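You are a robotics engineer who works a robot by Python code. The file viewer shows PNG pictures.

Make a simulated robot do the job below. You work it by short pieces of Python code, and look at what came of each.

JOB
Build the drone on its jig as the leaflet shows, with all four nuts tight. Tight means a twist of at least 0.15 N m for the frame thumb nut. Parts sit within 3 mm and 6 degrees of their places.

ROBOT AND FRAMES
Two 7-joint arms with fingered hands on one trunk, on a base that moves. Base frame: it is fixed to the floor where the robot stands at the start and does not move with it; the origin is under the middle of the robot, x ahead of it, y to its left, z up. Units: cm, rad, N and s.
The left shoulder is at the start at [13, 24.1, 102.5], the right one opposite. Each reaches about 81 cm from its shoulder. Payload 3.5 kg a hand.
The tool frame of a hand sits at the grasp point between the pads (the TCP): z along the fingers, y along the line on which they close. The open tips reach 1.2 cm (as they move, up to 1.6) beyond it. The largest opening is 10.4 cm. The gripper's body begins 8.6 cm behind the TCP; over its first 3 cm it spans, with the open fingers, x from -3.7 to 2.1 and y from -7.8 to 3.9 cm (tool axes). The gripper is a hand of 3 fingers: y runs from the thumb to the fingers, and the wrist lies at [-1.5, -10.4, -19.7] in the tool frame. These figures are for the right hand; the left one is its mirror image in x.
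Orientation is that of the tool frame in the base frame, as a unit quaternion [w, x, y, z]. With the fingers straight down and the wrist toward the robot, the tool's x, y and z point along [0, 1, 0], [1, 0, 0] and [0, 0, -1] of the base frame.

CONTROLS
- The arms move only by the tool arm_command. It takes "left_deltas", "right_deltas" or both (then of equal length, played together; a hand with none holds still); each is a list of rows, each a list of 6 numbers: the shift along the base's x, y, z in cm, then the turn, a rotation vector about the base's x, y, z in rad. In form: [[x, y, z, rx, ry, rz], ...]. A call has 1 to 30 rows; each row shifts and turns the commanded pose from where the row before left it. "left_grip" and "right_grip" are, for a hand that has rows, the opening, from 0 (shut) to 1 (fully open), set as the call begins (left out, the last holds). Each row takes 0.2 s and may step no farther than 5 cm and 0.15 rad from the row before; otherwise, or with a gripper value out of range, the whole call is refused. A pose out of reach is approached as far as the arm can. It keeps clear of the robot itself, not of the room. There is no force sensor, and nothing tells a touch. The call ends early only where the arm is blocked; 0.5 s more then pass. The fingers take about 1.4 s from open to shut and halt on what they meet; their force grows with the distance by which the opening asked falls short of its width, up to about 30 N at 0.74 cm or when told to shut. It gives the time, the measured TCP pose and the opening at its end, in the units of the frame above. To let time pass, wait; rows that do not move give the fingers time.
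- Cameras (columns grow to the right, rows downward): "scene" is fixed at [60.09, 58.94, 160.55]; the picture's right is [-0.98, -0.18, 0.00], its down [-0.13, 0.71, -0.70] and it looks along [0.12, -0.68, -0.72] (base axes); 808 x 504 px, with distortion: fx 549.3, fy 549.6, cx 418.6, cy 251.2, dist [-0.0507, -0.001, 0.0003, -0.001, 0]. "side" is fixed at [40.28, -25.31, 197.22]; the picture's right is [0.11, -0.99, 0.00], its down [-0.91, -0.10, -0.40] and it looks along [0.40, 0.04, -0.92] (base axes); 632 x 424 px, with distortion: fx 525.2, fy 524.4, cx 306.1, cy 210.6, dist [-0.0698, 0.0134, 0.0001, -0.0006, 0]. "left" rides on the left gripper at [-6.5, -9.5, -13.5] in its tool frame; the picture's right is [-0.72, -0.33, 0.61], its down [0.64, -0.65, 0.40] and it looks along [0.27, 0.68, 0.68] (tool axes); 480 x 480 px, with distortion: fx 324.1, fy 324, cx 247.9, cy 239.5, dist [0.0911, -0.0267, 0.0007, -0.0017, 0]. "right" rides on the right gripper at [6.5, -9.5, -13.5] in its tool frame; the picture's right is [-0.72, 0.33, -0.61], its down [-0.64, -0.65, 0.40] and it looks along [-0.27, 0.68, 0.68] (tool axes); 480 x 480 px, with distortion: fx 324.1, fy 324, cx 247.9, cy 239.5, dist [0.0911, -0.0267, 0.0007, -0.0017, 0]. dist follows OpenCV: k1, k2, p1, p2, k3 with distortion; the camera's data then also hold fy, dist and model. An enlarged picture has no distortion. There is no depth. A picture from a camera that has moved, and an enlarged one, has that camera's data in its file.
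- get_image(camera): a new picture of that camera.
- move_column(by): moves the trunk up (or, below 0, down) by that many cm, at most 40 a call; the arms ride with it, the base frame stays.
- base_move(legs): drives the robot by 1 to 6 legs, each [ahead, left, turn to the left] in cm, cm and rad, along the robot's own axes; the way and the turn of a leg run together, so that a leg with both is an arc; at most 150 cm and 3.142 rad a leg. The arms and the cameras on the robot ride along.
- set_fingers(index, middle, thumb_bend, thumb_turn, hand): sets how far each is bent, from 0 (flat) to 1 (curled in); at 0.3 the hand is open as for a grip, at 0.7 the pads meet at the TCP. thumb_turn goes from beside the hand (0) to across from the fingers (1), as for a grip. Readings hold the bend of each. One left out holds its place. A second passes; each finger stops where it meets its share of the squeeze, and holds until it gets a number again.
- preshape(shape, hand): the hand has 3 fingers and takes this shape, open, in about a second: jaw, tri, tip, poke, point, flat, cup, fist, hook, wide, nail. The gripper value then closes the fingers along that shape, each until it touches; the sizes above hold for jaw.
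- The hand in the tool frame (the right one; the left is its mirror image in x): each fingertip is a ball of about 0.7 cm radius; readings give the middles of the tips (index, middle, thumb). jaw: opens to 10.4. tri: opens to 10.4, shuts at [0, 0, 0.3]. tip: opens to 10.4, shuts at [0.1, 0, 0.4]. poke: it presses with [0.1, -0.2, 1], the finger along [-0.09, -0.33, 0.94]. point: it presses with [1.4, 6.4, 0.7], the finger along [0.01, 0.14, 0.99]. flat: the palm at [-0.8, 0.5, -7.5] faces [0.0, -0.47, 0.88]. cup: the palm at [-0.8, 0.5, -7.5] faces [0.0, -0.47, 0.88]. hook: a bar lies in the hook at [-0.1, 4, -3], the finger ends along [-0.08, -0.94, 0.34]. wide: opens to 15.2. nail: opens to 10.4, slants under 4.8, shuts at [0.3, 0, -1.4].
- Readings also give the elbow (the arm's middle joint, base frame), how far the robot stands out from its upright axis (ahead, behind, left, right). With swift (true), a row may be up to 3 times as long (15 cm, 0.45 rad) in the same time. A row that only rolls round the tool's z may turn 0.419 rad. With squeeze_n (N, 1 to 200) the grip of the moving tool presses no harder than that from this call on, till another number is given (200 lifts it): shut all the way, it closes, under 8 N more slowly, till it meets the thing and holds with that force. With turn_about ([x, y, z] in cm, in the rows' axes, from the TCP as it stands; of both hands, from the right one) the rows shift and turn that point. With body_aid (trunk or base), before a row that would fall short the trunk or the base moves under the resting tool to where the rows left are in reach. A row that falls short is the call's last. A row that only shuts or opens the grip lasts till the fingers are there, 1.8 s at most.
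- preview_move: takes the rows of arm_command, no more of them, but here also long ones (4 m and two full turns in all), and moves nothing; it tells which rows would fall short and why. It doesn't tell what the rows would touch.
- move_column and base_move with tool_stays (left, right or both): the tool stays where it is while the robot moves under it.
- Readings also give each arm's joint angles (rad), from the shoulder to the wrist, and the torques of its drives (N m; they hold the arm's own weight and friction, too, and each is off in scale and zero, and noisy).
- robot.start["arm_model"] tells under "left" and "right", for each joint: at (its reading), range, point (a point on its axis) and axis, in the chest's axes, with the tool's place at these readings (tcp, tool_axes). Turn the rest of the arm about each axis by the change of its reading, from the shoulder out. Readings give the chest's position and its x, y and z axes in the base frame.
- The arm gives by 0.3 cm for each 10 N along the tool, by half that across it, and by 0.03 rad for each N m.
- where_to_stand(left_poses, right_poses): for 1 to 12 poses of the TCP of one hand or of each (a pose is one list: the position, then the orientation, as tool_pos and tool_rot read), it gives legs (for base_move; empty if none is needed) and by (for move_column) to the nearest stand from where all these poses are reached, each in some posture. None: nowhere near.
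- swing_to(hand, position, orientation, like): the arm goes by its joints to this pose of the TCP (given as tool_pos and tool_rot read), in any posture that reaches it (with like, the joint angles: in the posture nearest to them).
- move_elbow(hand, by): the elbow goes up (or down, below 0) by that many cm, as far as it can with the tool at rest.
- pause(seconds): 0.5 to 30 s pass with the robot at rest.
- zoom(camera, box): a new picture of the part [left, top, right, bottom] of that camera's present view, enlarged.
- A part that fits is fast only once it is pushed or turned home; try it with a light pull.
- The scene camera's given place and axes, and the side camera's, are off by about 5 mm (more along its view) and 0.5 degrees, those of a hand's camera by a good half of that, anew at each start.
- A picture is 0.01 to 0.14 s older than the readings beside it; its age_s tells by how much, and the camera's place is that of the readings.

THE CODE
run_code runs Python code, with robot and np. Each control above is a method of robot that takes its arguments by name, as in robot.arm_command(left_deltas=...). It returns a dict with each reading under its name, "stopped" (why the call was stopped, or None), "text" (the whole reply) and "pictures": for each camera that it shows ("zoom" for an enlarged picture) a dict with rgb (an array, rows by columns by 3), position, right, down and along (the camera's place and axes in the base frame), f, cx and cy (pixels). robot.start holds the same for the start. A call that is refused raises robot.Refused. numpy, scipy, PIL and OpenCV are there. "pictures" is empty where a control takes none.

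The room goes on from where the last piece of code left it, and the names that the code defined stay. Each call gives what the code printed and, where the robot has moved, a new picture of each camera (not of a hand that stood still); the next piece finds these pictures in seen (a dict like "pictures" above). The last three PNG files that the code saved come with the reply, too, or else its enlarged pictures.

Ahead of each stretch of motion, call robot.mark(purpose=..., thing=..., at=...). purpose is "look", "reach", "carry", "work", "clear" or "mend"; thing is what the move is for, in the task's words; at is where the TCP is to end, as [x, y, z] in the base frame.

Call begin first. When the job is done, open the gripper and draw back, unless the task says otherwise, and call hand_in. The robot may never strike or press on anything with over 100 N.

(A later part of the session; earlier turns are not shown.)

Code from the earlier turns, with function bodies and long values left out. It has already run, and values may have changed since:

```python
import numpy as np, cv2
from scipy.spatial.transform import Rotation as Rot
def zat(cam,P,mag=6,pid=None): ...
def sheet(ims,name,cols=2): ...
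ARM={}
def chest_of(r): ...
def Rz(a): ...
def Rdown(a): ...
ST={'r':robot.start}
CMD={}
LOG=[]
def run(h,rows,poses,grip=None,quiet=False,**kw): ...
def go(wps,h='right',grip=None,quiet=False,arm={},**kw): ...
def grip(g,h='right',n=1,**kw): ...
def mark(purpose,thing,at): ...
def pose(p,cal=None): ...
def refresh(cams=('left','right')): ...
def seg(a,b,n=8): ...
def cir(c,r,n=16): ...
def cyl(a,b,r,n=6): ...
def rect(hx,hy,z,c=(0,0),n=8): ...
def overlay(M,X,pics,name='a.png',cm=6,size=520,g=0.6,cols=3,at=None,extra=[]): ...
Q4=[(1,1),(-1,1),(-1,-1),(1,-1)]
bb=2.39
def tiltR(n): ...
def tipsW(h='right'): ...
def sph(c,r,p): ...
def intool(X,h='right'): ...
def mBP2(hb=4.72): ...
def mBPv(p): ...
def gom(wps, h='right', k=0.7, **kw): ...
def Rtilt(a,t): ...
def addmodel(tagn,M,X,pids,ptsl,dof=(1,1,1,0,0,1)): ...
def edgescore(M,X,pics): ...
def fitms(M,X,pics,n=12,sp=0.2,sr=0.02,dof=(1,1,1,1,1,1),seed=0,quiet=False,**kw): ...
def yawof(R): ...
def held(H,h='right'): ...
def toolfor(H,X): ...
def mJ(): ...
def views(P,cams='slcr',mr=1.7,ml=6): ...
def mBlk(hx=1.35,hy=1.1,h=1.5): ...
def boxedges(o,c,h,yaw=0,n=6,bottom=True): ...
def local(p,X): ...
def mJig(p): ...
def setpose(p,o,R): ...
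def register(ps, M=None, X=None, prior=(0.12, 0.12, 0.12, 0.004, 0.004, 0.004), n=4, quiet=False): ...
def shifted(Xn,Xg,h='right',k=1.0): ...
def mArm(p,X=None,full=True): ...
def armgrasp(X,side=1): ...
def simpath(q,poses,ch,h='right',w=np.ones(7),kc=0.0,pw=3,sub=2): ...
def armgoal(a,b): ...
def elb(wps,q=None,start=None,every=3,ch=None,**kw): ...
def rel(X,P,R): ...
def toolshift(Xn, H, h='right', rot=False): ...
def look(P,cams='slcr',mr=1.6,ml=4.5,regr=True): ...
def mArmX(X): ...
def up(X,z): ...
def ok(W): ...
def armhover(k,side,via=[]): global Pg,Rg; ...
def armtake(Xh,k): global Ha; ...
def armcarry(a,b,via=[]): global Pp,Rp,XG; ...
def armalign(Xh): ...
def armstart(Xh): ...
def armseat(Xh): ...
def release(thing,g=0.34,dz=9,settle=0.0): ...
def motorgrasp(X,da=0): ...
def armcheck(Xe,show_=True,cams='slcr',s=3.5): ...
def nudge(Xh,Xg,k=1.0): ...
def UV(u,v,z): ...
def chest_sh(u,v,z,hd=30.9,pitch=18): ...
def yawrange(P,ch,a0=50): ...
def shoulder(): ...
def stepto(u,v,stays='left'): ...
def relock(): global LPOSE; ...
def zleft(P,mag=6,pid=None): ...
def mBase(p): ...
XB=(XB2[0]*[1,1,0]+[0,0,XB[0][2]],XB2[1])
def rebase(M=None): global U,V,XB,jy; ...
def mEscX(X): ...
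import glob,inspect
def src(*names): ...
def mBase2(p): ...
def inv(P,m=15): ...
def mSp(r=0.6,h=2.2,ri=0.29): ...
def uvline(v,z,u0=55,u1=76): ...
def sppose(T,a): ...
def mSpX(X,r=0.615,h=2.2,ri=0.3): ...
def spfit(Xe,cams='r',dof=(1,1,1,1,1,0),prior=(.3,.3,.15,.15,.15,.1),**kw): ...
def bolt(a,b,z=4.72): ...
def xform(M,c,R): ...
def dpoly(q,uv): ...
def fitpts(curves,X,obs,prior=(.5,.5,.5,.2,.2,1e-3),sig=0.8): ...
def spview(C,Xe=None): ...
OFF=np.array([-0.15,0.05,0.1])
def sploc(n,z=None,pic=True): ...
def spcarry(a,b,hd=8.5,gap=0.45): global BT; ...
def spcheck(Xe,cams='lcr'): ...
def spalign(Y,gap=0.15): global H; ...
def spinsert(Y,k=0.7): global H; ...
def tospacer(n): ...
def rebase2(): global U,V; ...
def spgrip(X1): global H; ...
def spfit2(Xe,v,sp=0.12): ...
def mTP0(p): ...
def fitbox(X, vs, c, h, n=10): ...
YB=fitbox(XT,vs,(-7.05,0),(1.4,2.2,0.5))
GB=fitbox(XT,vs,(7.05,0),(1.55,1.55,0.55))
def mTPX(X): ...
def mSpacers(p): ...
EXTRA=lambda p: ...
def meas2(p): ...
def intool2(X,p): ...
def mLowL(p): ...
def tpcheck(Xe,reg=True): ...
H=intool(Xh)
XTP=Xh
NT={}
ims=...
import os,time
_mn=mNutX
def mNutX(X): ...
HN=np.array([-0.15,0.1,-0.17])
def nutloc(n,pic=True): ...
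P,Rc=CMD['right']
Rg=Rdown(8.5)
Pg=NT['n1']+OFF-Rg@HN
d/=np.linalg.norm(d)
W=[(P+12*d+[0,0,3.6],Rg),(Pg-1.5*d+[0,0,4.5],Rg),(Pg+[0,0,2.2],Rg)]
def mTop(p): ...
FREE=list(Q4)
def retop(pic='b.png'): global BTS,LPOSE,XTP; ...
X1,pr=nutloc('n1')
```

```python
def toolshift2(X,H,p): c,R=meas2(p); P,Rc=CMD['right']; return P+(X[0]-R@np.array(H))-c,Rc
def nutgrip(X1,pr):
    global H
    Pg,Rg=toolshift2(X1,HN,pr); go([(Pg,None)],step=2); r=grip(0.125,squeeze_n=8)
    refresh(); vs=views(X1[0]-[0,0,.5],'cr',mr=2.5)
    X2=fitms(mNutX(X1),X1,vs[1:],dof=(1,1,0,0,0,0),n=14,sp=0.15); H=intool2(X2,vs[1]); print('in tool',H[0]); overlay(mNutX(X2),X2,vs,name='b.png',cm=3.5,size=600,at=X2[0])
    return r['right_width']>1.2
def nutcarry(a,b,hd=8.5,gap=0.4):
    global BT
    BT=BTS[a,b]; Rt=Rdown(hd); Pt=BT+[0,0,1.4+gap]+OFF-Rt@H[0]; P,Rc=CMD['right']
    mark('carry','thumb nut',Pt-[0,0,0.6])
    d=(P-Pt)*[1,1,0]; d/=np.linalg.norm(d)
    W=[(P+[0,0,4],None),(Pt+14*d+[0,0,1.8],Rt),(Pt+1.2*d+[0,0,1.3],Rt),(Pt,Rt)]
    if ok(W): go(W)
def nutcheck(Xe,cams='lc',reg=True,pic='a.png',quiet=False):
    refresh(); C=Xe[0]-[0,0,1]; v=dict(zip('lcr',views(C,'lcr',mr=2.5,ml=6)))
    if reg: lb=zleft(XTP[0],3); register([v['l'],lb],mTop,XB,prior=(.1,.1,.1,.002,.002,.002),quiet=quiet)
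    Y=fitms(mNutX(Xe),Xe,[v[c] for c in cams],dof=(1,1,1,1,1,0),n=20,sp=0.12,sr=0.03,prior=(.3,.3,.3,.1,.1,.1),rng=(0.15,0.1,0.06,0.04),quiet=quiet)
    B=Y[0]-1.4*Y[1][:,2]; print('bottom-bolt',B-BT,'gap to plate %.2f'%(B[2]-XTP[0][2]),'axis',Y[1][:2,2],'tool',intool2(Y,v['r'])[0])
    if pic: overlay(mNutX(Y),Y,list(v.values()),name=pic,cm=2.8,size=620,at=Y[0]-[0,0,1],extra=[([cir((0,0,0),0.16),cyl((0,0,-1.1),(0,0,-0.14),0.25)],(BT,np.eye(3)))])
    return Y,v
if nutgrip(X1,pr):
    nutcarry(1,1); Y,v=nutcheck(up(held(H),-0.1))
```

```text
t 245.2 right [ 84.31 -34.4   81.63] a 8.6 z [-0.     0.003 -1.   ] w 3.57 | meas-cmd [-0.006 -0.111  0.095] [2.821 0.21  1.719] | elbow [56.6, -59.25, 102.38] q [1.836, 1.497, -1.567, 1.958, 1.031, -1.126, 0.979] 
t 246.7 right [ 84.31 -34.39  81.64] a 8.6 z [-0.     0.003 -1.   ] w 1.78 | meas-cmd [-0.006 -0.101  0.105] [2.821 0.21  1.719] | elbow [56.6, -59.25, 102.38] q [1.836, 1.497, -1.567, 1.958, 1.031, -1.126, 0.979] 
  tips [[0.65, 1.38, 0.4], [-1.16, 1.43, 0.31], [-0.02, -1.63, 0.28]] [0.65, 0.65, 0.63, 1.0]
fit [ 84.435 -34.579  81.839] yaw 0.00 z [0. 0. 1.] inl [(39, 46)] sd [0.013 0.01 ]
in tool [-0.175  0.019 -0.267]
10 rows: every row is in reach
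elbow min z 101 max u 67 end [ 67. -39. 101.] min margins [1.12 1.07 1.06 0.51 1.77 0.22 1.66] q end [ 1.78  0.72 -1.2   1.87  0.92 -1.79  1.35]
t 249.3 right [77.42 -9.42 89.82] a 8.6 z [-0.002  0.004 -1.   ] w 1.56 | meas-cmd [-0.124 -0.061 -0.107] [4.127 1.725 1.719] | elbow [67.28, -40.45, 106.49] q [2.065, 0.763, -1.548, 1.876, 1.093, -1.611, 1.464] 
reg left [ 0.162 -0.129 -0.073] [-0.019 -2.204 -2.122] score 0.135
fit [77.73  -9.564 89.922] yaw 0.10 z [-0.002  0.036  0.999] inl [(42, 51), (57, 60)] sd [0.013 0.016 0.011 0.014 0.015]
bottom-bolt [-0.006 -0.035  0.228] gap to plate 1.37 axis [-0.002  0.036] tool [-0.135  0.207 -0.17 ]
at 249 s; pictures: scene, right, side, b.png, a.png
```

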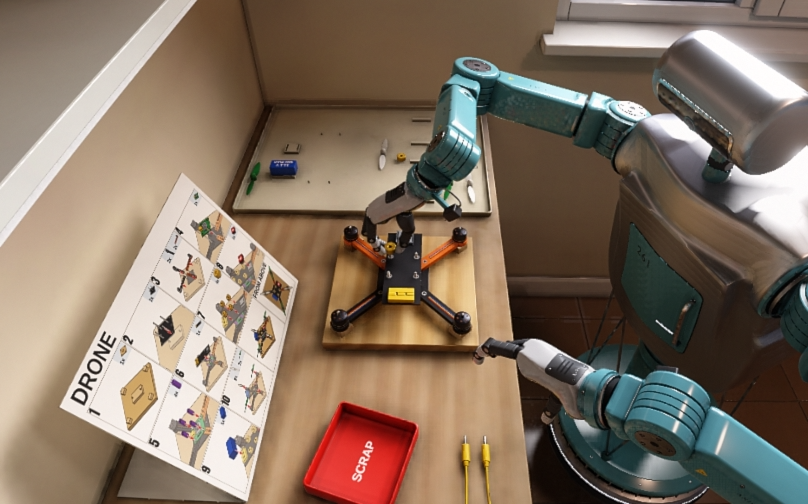

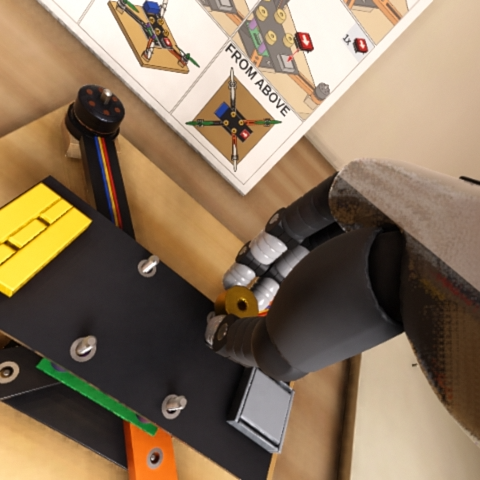

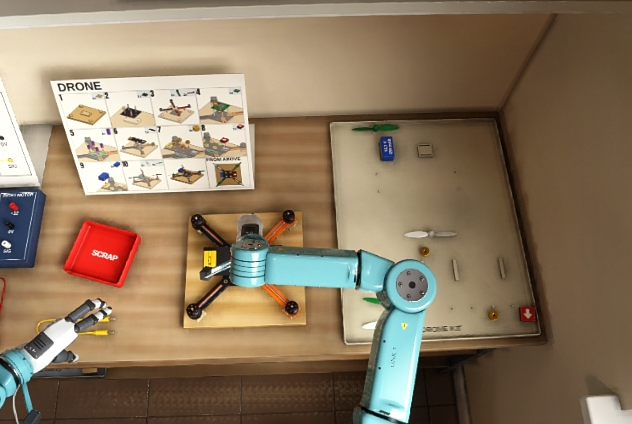

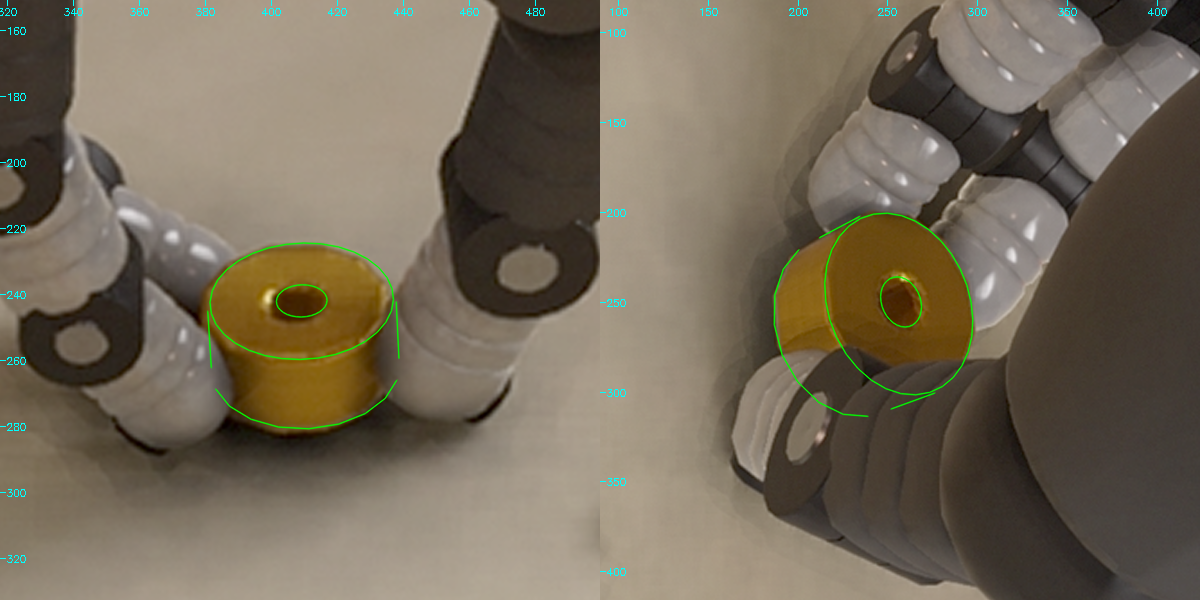

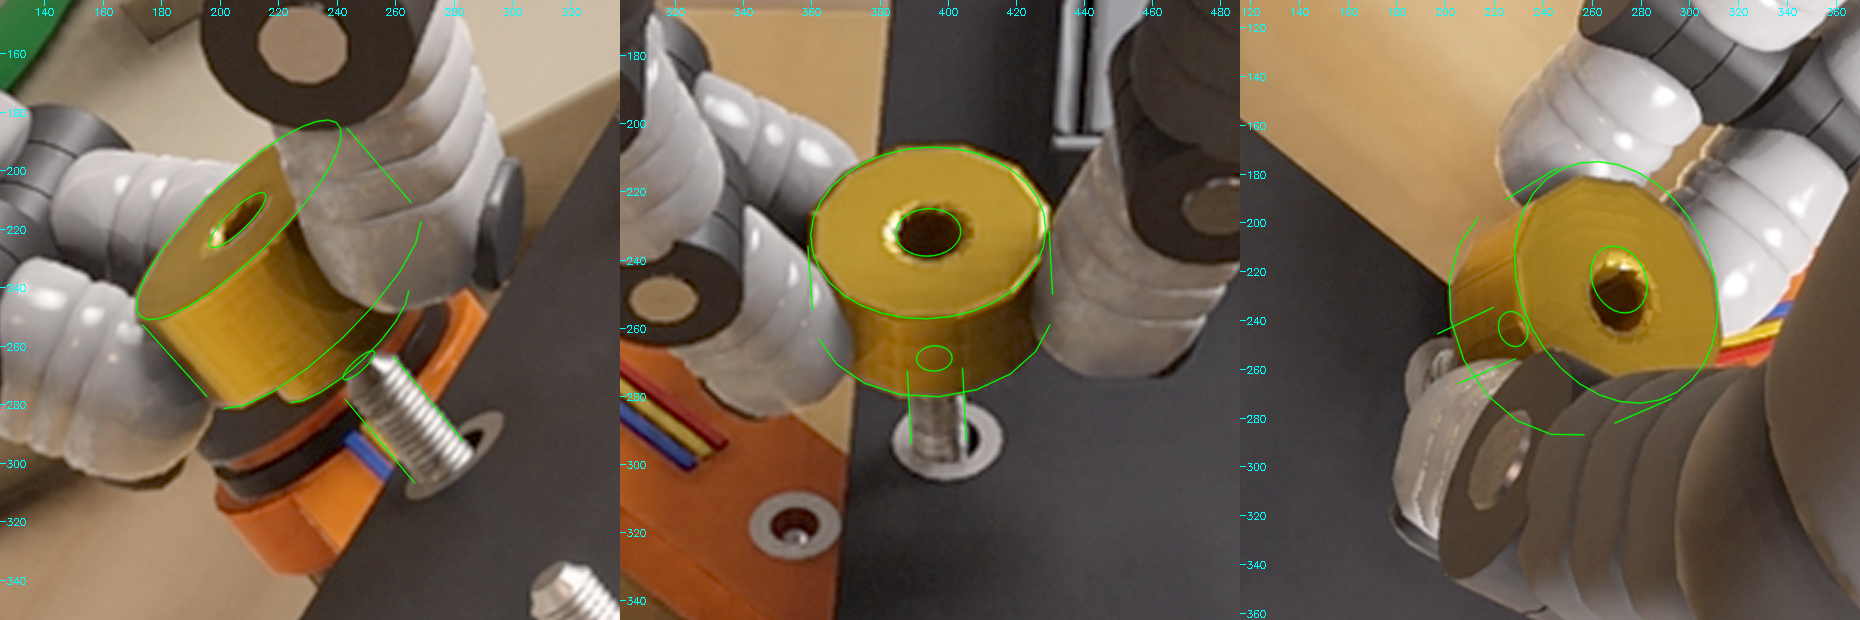

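```python
H=intool(Y); P,Rc=CMD['right']
go([(P+[0.01,0.02,-0.65],None)],step=0.6)
Y,v=nutcheck(held(H)); print(meas2(v['r'])[0]-CMD['right'][0])
```

```text
t 250.3 right [77.48 -9.29 89.28] a 8.6 z [-0.     0.003 -1.   ] w 1.66 | meas-cmd [-0.074  0.049  0.003] [2.821 0.21  1.719] | elbow [66.83, -40.5, 105.92] q [2.053, 0.763, -1.552, 1.876, 1.08, -1.6, 1.47] 
reg left [ 0.17  -0.142 -0.063] [-1.    -2.729 -1.173] score 0.136
fit [77.856 -9.544 89.432] yaw 0.10 z [0.014 0.05  0.999] inl [(51, 54), (55, 58)] sd [0.012 0.015 0.01  0.012 0.013]
bottom-bolt [ 0.098 -0.036 -0.26 ] gap to plate 0.89 axis [0.014 0.05 ] tool [-0.173  0.176 -0.282]
[ 0.103 -0.059 -0.126]
at 250 s; pictures: scene, right, side, a.png
```

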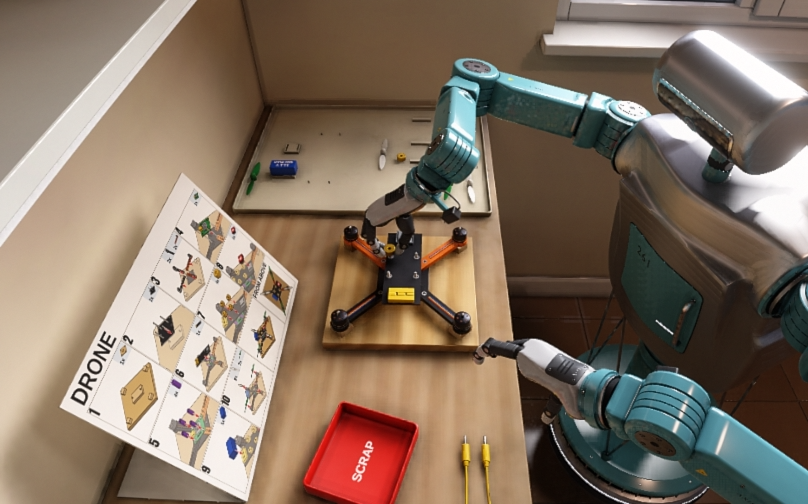

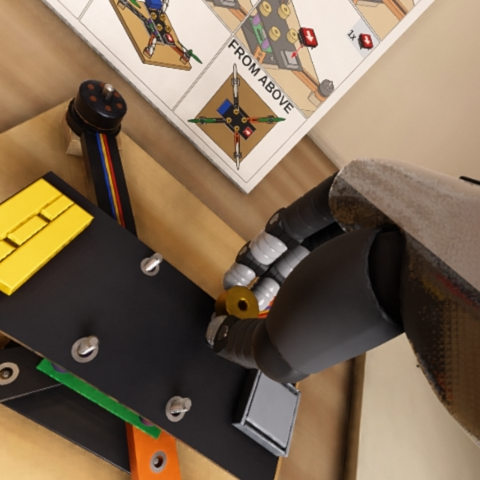

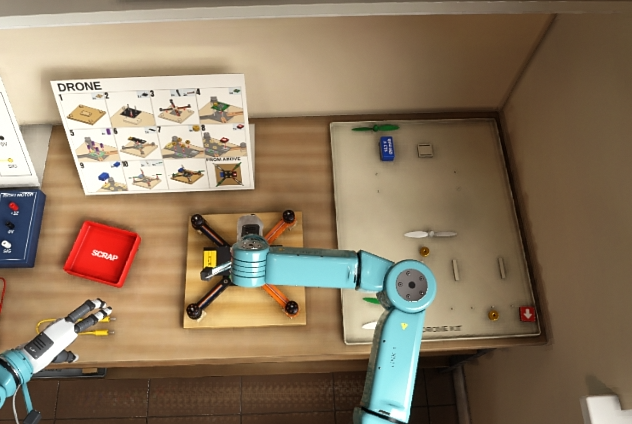

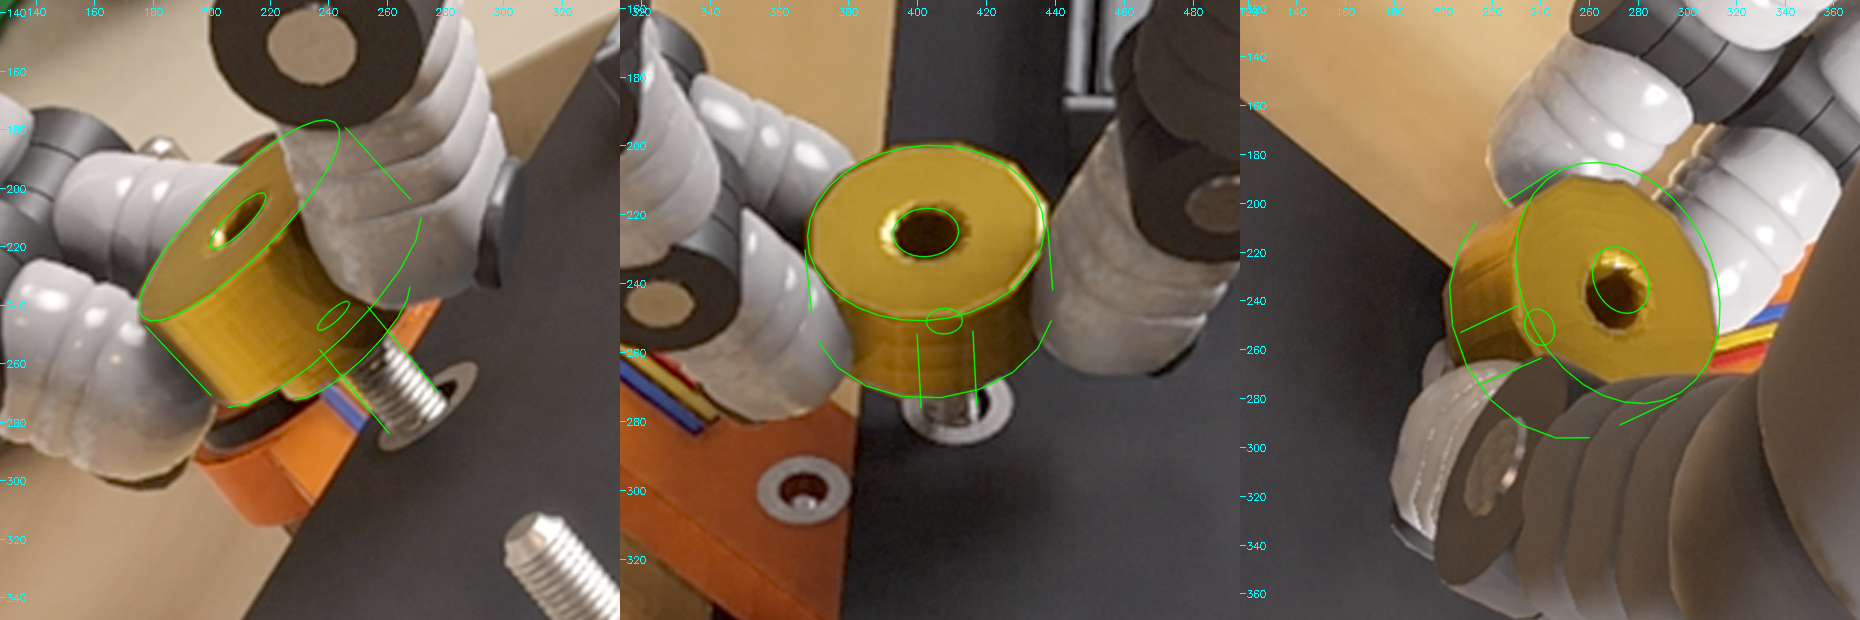

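```python
def nuthand(p,Xe):
    X=fitms(mNutX(Xe),Xe,[p],dof=(1,1,0,0,0,0),n=8,sp=0.1,quiet=True); o,R=pose(p); c,Rt=meas2(p); q=Rt.T@(X[0]-c); oo=Rt.T@(o-c); d=q-oo
    return (oo+d*(-0.17-oo[0])/d[0]).round(2),(oo+d*(-0.2-oo[2])/d[2]).round(2)
print(nuthand(v['r'],Y))
H=intool(Y); P,Rc=CMD['right']
go([(P+[-0.03,0.02,-0.4],None)],step=0.6)
Y,v=nutcheck(held(H)); print(meas2(v['r'])[0]-CMD['right'][0],nuthand(v['r'],Y))
```

```text
(array([-0.17, -0.01, -0.32]), array([-0.23,  0.07, -0.2 ]))
t 250.9 right [77.51 -9.32 88.91] a 8.6 z [-0.     0.003 -1.   ] w 1.66 | meas-cmd [-0.014 -0.001  0.033] [2.821 0.21  1.719] | elbow [66.78, -40.27, 105.86] q [2.046, 0.764, -1.555, 1.88, 1.073, -1.599, 1.473] 
reg left [ 0.116 -0.092 -0.051] [ 0.482 -2.346 -0.881] score 0.134
fit [77.829 -9.532 89.104] yaw 0.09 z [0.009 0.055 0.998] inl [(46, 53), (58, 60)] sd [0.012 0.016 0.01  0.013 0.013]
bottom-bolt [ 0.078 -0.029 -0.588] gap to plate 0.56 axis [0.009 0.055] tool [-0.159  0.198 -0.28 ]
[ 0.085 -0.083 -0.052] (array([-0.17, -0.01, -0.33]), array([-0.23,  0.08, -0.2 ]))
at 251 s; pictures: scene, right, side, a.png
```

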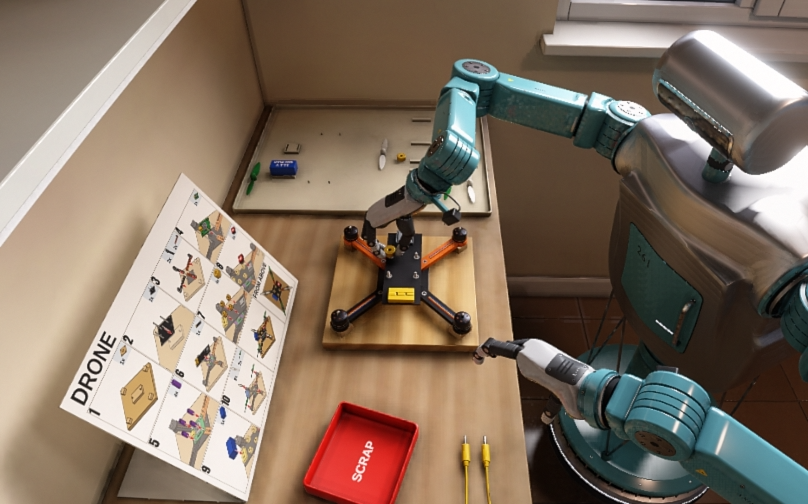

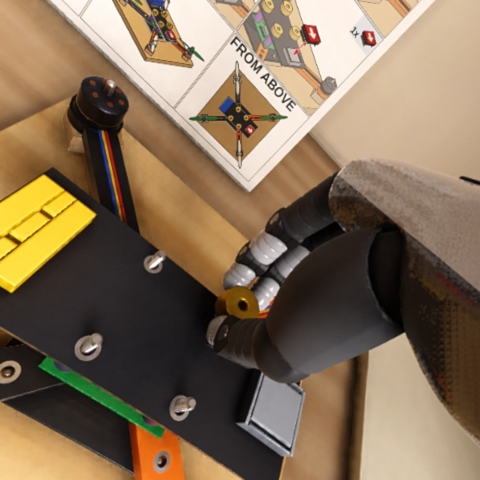

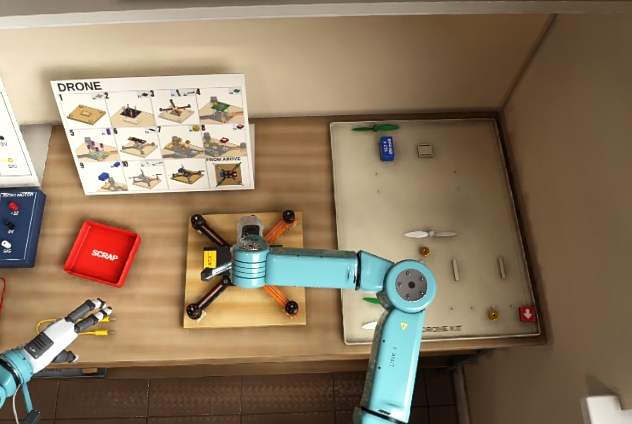

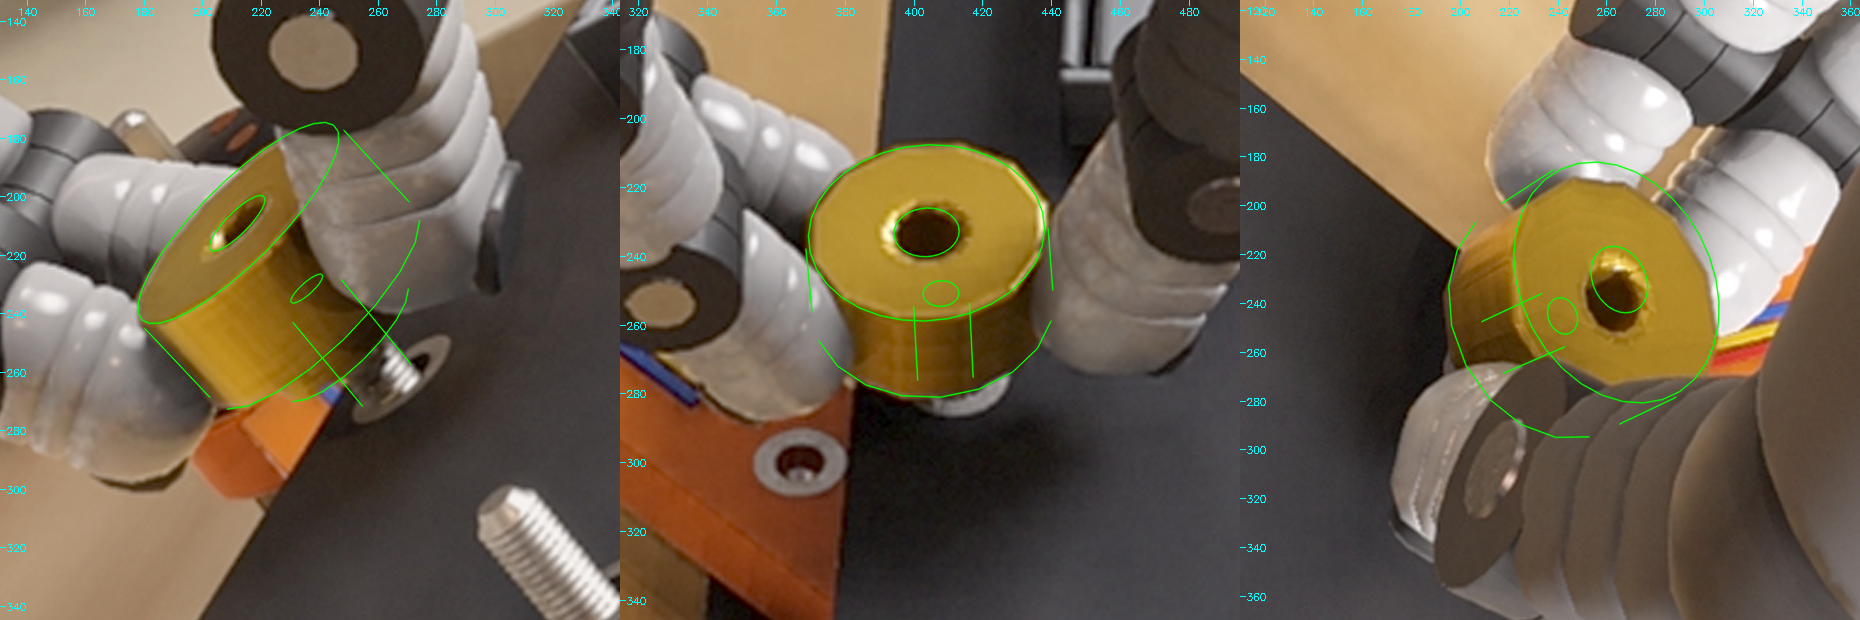

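```python
H=intool(Y); P,Rc=CMD['right']
go([(P+[-0.03,0.0,-0.3],None)],step=0.6)
Y,v=nutcheck(held(H)); print(meas2(v['r'])[0]-CMD['right'][0],nuthand(v['r'],Y))
for l in LOG[-4:]: print([k for k in l if 'torq' in k],[l[k] for k in l if 'torq' in k and 'right' in k])
```

```text
t 251.5 right [77.49 -9.39 88.84] a 8.6 z [-0.     0.003 -1.   ] w 1.66 | meas-cmd [-0.004 -0.071  0.263] [2.821 0.21  1.719] | elbow [67.11, -40.18, 105.73] q [2.04, 0.764, -1.557, 1.883, 1.068, -1.595, 1.477] 
reg left [ 0.134 -0.133 -0.072] [-0.436 -3.952 -4.756] score 0.132
fit [77.755 -9.585 88.799] yaw 0.10 z [-0.009  0.01   1.   ] inl [(48, 53), (56, 59)] sd [0.013 0.015 0.011 0.013 0.013]
bottom-bolt [ 0.029 -0.02  -0.896] gap to plate 0.25 axis [-0.009  0.01 ] tool [-0.225  0.113 -0.249]
[ 0.116 -0.06  -0.027] (array([-0.17, -0.1 , -0.38]), array([-0.26,  0.03, -0.2 ]))
['left_joint torques', 'right_joint torques'] [[12.58, 0.09, 5.99, -0.25, -0.54, 0.21, 0.0]]
['left_joint torques', 'right_joint torques'] [[12.24, -0.54, 5.74, -0.28, -0.65, 0.11, 0.07]]
['left_joint torques', 'right_joint torques'] [[12.14, 0.17, 5.81, -0.34, -0.62, 0.22, 0.07]]
['left_joint torques', 'right_joint torques'] [[12.39, 0.31, 5.99, -0.37, -0.79, 0.27, 0.1]]
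at 252 s; pictures: scene, side, a.png
```

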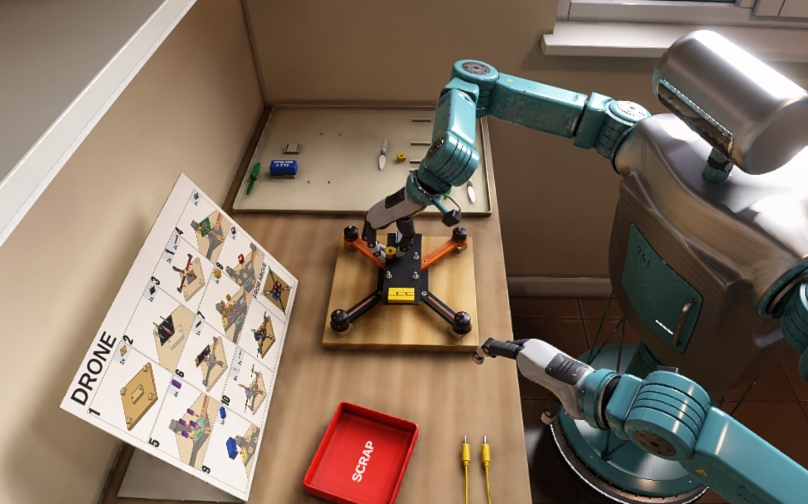

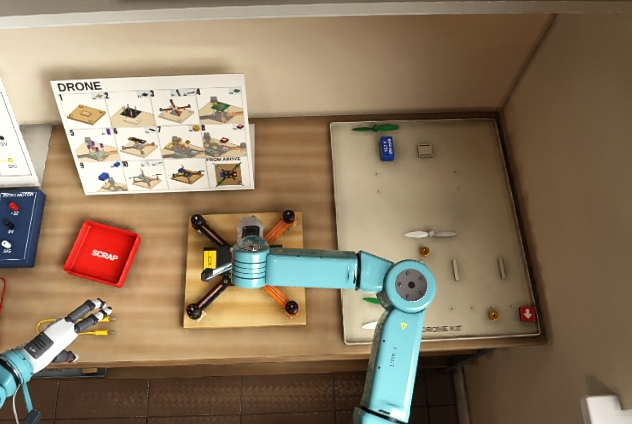

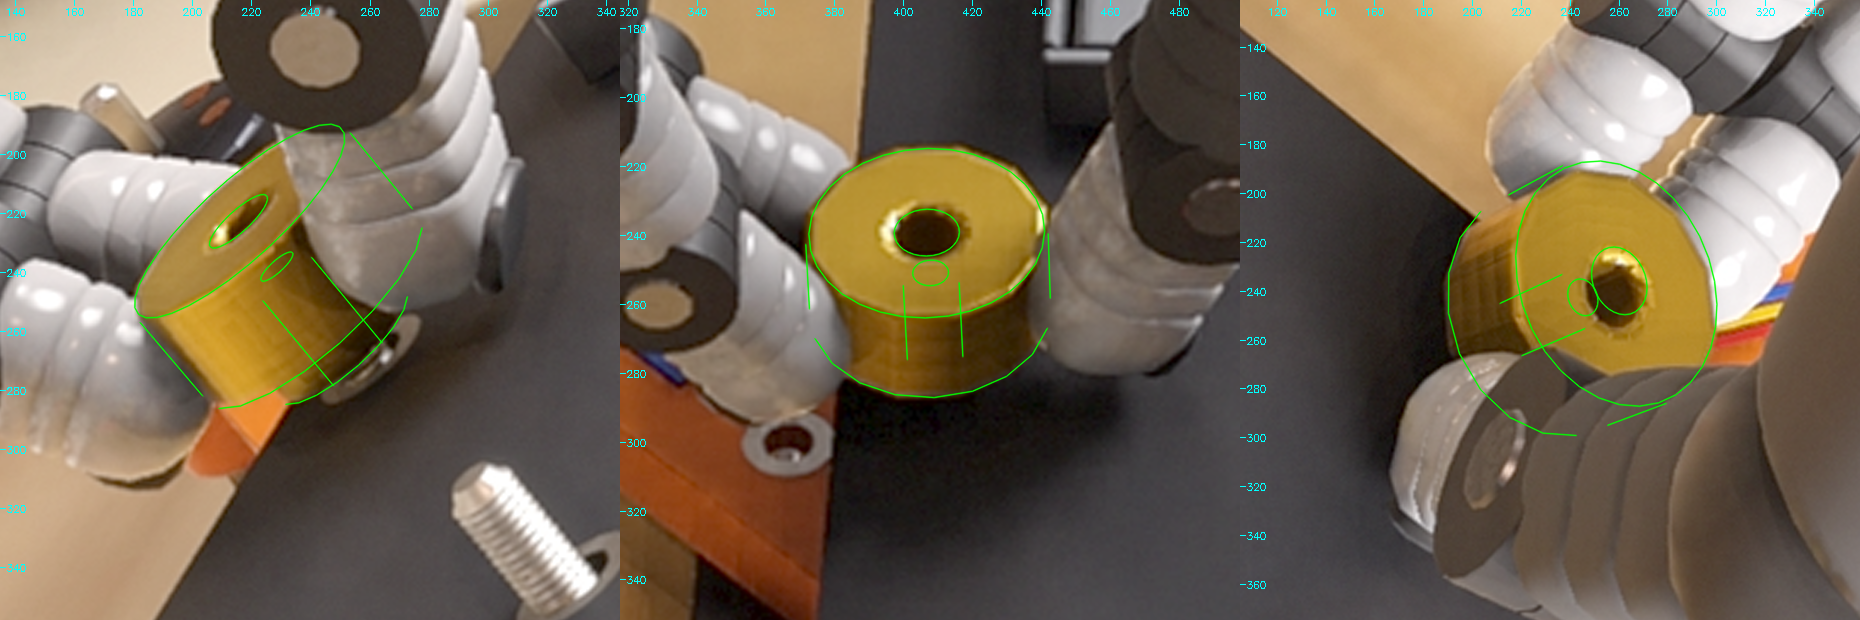

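```python
def turnplan(C,dang,dz=0.0,rstep=0.148,start=None,acc=0.4,dxy=(0,0)):
    # turn the commanded pose about the upright through C
    P0,R0=start or CMD['right']; tot=abs(np.radians(dang))/rstep; n=1
    while True:
        k=np.arange(n); w=np.minimum(np.minimum((k+1)*acc,(n-k)*acc),1)
        if w.sum()>=tot-1e-9: break
        n+=1
    s=np.r_[0,np.cumsum(w)/w.sum()]; poses=[(C+Rz(dang*x)@(P0-C)+np.r_[dxy,dz]*x,Rz(dang*x)@R0) for x in s]
    rows=[[float(x) for x in np.r_[poses[i+1][0]-poses[i][0],Rot.from_matrix(poses[i+1][1]@poses[i][1].T).as_rotvec()]] for i in range(n)]
    return rows,poses
P,Rc=CMD['right']; C=P+Rc@[-0.2,0.1,0]
for da in (-70,-85,-100,-115,130,150,170):
    rows,poses=turnplan(C,da); r=robot.preview_move(right_deltas=rows)
    o=simpath(ST['r']['right_joint angles'],poses,chest_of(ST['r']),kc=0.04,pw=1); m=ARM['right']; q,e=o[-1]
    print(da,len(rows),r['text'].split('\n')[0][:200],'| elbow',e.round(),'q',q.round(2),'marg',np.minimum(q-m['lo'],m['hi']-q).round(2))
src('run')
```

```text
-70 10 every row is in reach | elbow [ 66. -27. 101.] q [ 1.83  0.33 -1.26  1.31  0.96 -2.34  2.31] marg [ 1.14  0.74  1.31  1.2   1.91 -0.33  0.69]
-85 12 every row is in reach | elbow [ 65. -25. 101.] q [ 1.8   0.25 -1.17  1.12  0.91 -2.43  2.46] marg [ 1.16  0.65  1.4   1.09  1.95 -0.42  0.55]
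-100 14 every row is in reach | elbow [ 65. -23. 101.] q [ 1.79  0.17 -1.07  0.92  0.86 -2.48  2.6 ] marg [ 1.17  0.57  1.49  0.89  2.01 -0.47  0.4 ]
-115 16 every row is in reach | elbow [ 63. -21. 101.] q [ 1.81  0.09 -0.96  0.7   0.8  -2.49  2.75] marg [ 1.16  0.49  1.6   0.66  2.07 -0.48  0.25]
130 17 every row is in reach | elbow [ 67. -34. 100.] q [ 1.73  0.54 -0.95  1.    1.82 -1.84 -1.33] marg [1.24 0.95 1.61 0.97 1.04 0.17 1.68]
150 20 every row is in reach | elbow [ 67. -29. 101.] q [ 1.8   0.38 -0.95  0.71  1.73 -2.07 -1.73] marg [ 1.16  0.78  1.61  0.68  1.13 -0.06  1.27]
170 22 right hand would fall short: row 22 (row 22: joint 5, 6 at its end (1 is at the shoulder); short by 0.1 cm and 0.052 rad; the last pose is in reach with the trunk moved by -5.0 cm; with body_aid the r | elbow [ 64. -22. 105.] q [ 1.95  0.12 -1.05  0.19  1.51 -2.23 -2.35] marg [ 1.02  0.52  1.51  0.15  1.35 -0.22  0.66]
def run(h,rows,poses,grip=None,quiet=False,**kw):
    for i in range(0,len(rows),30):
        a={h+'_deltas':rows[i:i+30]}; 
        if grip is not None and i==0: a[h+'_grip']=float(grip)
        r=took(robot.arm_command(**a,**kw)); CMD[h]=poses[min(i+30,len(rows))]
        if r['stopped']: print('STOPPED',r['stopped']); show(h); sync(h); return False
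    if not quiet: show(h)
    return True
at 252 s; pictures: scene, side
```

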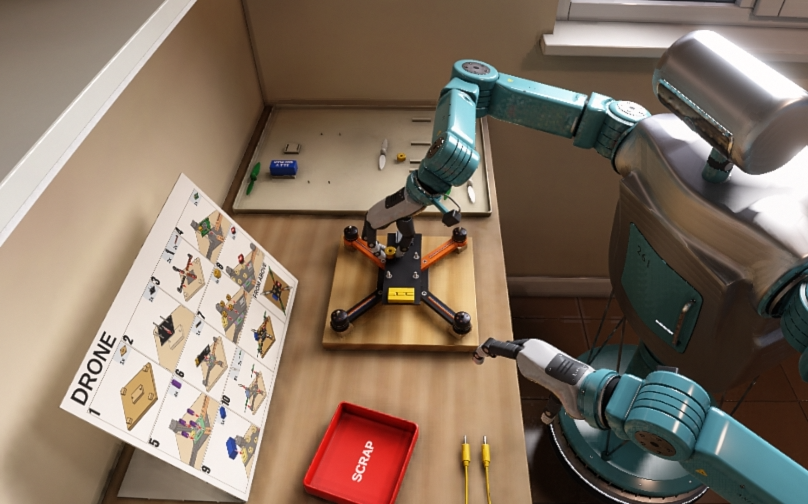

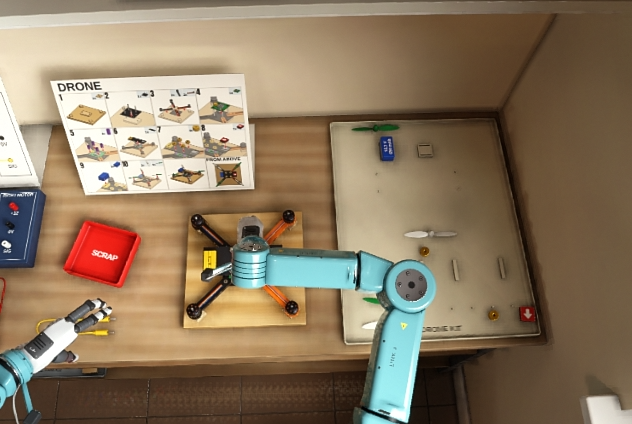

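```python
HC=np.array([-0.2,0.1,0])
def turn(dang,dz=0.0,grip=None,rstep=0.148,dxy=(0,0),**kw):
    P,Rc=CMD['right']; rows,poses=turnplan(P+Rc@HC,dang,dz,rstep,dxy=dxy); return run('right',rows,poses,grip,**kw)
mark('work','thumb nut',CMD['right'][0])
turn(-78,-0.1)
Y,v=nutcheck((Y[0],np.eye(3))); print(meas2(v['r'])[0]-CMD['right'][0],nuthand(v['r'],Y),ST['r']['right_joint torques'])
```

```text
t 254.2 right [77.83 -9.42 88.49] a -69.6 z [ 0.002  0.    -1.   ] w 1.56 | meas-cmd [ 0.055 -0.082  0.013] [ 0.356 -1.968 -1.843] | elbow [63.92, -26.31, 112.33] q [2.253, 0.257, -2.056, 1.204, 1.693, -1.909, 2.532] 
reg left [ 0.224 -0.194 -0.129] [-3.393  1.162  0.822] score 0.133
fit [77.69  -9.621 88.775] yaw -0.00 z [-0.054 -0.032  0.998] inl [(53, 60), (25, 32)] sd [0.017 0.019 0.012 0.015 0.013]
bottom-bolt [ 0.028  0.002 -0.916] gap to plate 0.23 axis [-0.054 -0.032] tool [-0.139  0.239 -0.343]
[-0.036 -0.011 -0.045] (array([-0.17, -0.23, -0.72]), array([-0.43,  0.14, -0.2 ])) [14.3, 0.24, 4.35, -1.25, 0.24, -0.48, -0.04]
at 254 s; pictures: scene, right, side, a.png
```

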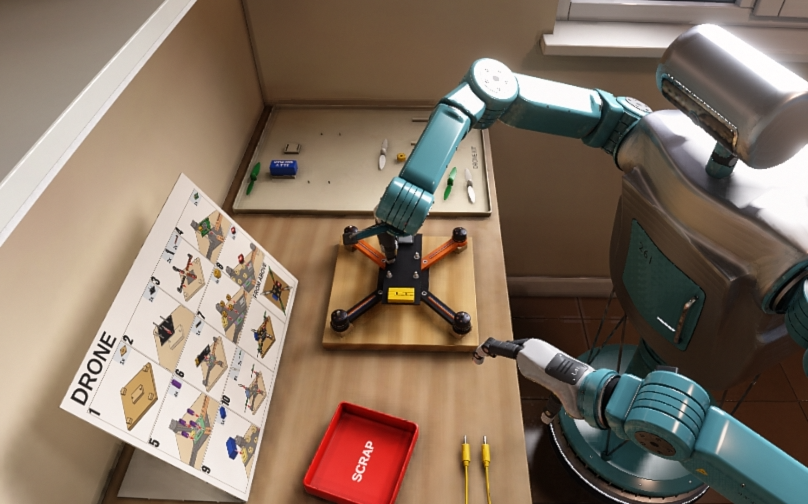

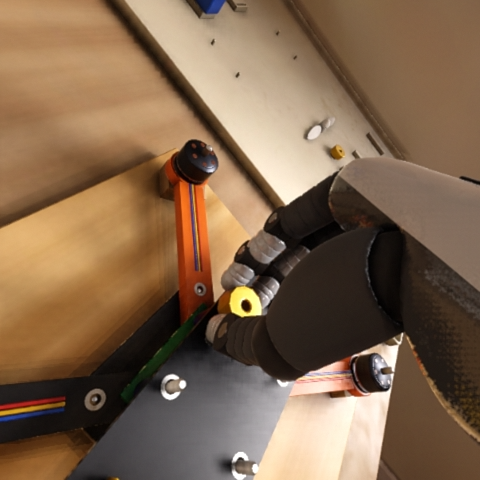

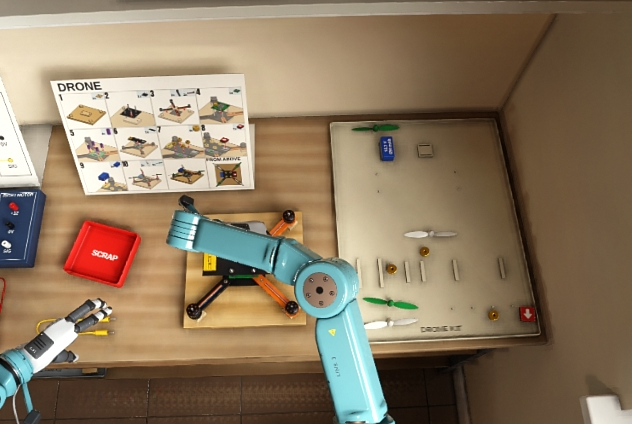

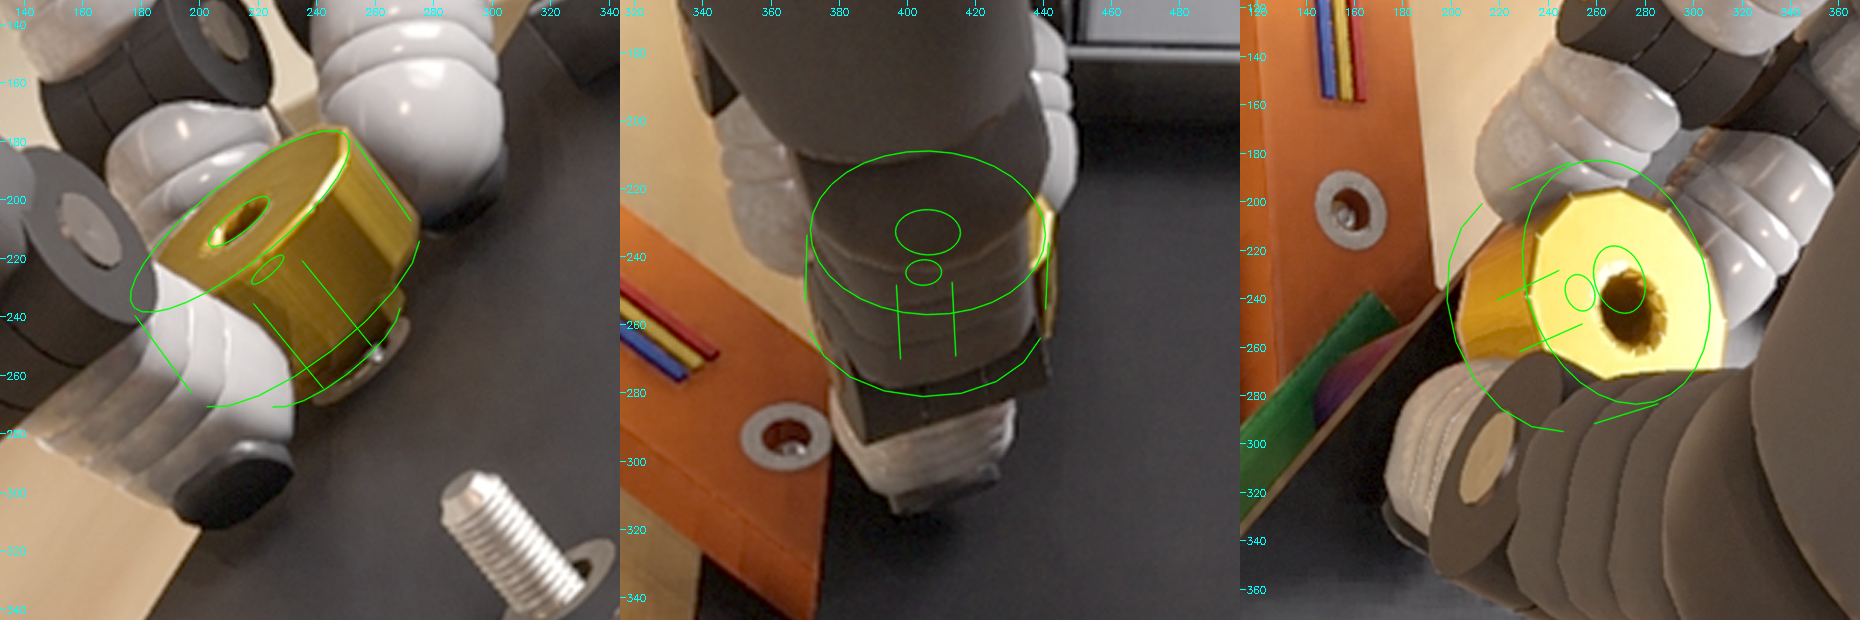

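```python
def mPlateNear(k):
    def f(p):
        M=rect(8.8,3.3,0,n=40)+boxedges(local(p,XTP),(GB[0],GB[1],GB[4]),GB[2:],0,6)+boxedges(local(p,XTP),(YB[0],YB[1],YB[4]),YB[2:],0,8)
        for a,b in FREE:
            if (a,b)!=k: M+=[cir((a*bb,b*bb,0),0.49,20)]+xform([cyl((0,0,-0.9),(0,0,-0.2),0.25,8),cir((0,0,-0.02),0.16,10)],XTP[1].T@(BTS[a,b]-XTP[0]),np.eye(3))
        for kk in DONE: M+=xform(mNutX((DONE[kk],np.eye(3)))(p),XTP[1].T@(DONE[kk]-XTP[0]),np.eye(3))
        return M
    return f
DONE={}
def nutz(k,z0,pic='a.png'):
    refresh(('left',)); p=zleft(XTP[0]+[0,0,0.5],5); register([p],mPlateNear(k),XTP,prior=(.1,.1,.1,.002,.002,.002),quiet=True,n=6)
    X=(np.r_[BTS[k][:2],z0],np.eye(3)); Y=fitms(mNutX(X),X,[p],dof=(0,0,1,0,0,0),n=12,sp=0.08,rng=(0.1,0.06,0.04),quiet=True)
    print('gap %.3f'%(Y[0][2]-1.4-XTP[0][2]))
    if pic: overlay(mNutX(Y),Y,[p],name=pic,cm=3,size=700,at=Y[0]-[0,0,1],extra=[(mPlateNear(k),XTP)])
    return Y[0][2]
z1=nutz((1,1),88.78,'b.png')
grip(0.27)
turn(220,0.1,rstep=0.26,swift=True)
z2=nutz((1,1),z1)
refresh(); pr=zat('right',BT,2.5); print(nuthand(pr,(np.r_[BT[:2],z2],np.eye(3))),meas2(pr)[0]-CMD['right'][0])
```

```text
gap 0.212
t 255.4 right [77.8  -9.34 88.54] a -69.2 z [ 0.    -0.002 -1.   ] w 2.74 | meas-cmd [ 0.025 -0.002  0.063] [-1.967 -0.356  6.027] | elbow [63.91, -26.57, 112.53] q [2.255, 0.258, -2.054, 1.21, 1.691, -1.909, 2.531] 
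  tips [[0.62, 2.1, 0.38], [-1.05, 2.13, 0.4], [-0.09, -2.08, 0.33]] [0.59, 0.59, 0.6, 1.0]
t 259.2 right [77.49 -9.81 88.65] a 150.4 z [-0.004 -0.    -1.   ] w 2.79 | meas-cmd [-0.121 -0.085  0.073] [-0.287  4.464 -1.503] | elbow [66.99, -32.21, 106.09] q [1.995, 0.501, -1.609, 0.813, 2.279, -1.761, -1.686] 
gap 0.153
(array([-0.17,  0.01, -0.11]), array([-0.13, -0.05, -0.2 ])) [-0.065  0.171 -0.098]
at 259 s; pictures: scene, right, side, b.png, a.png
```

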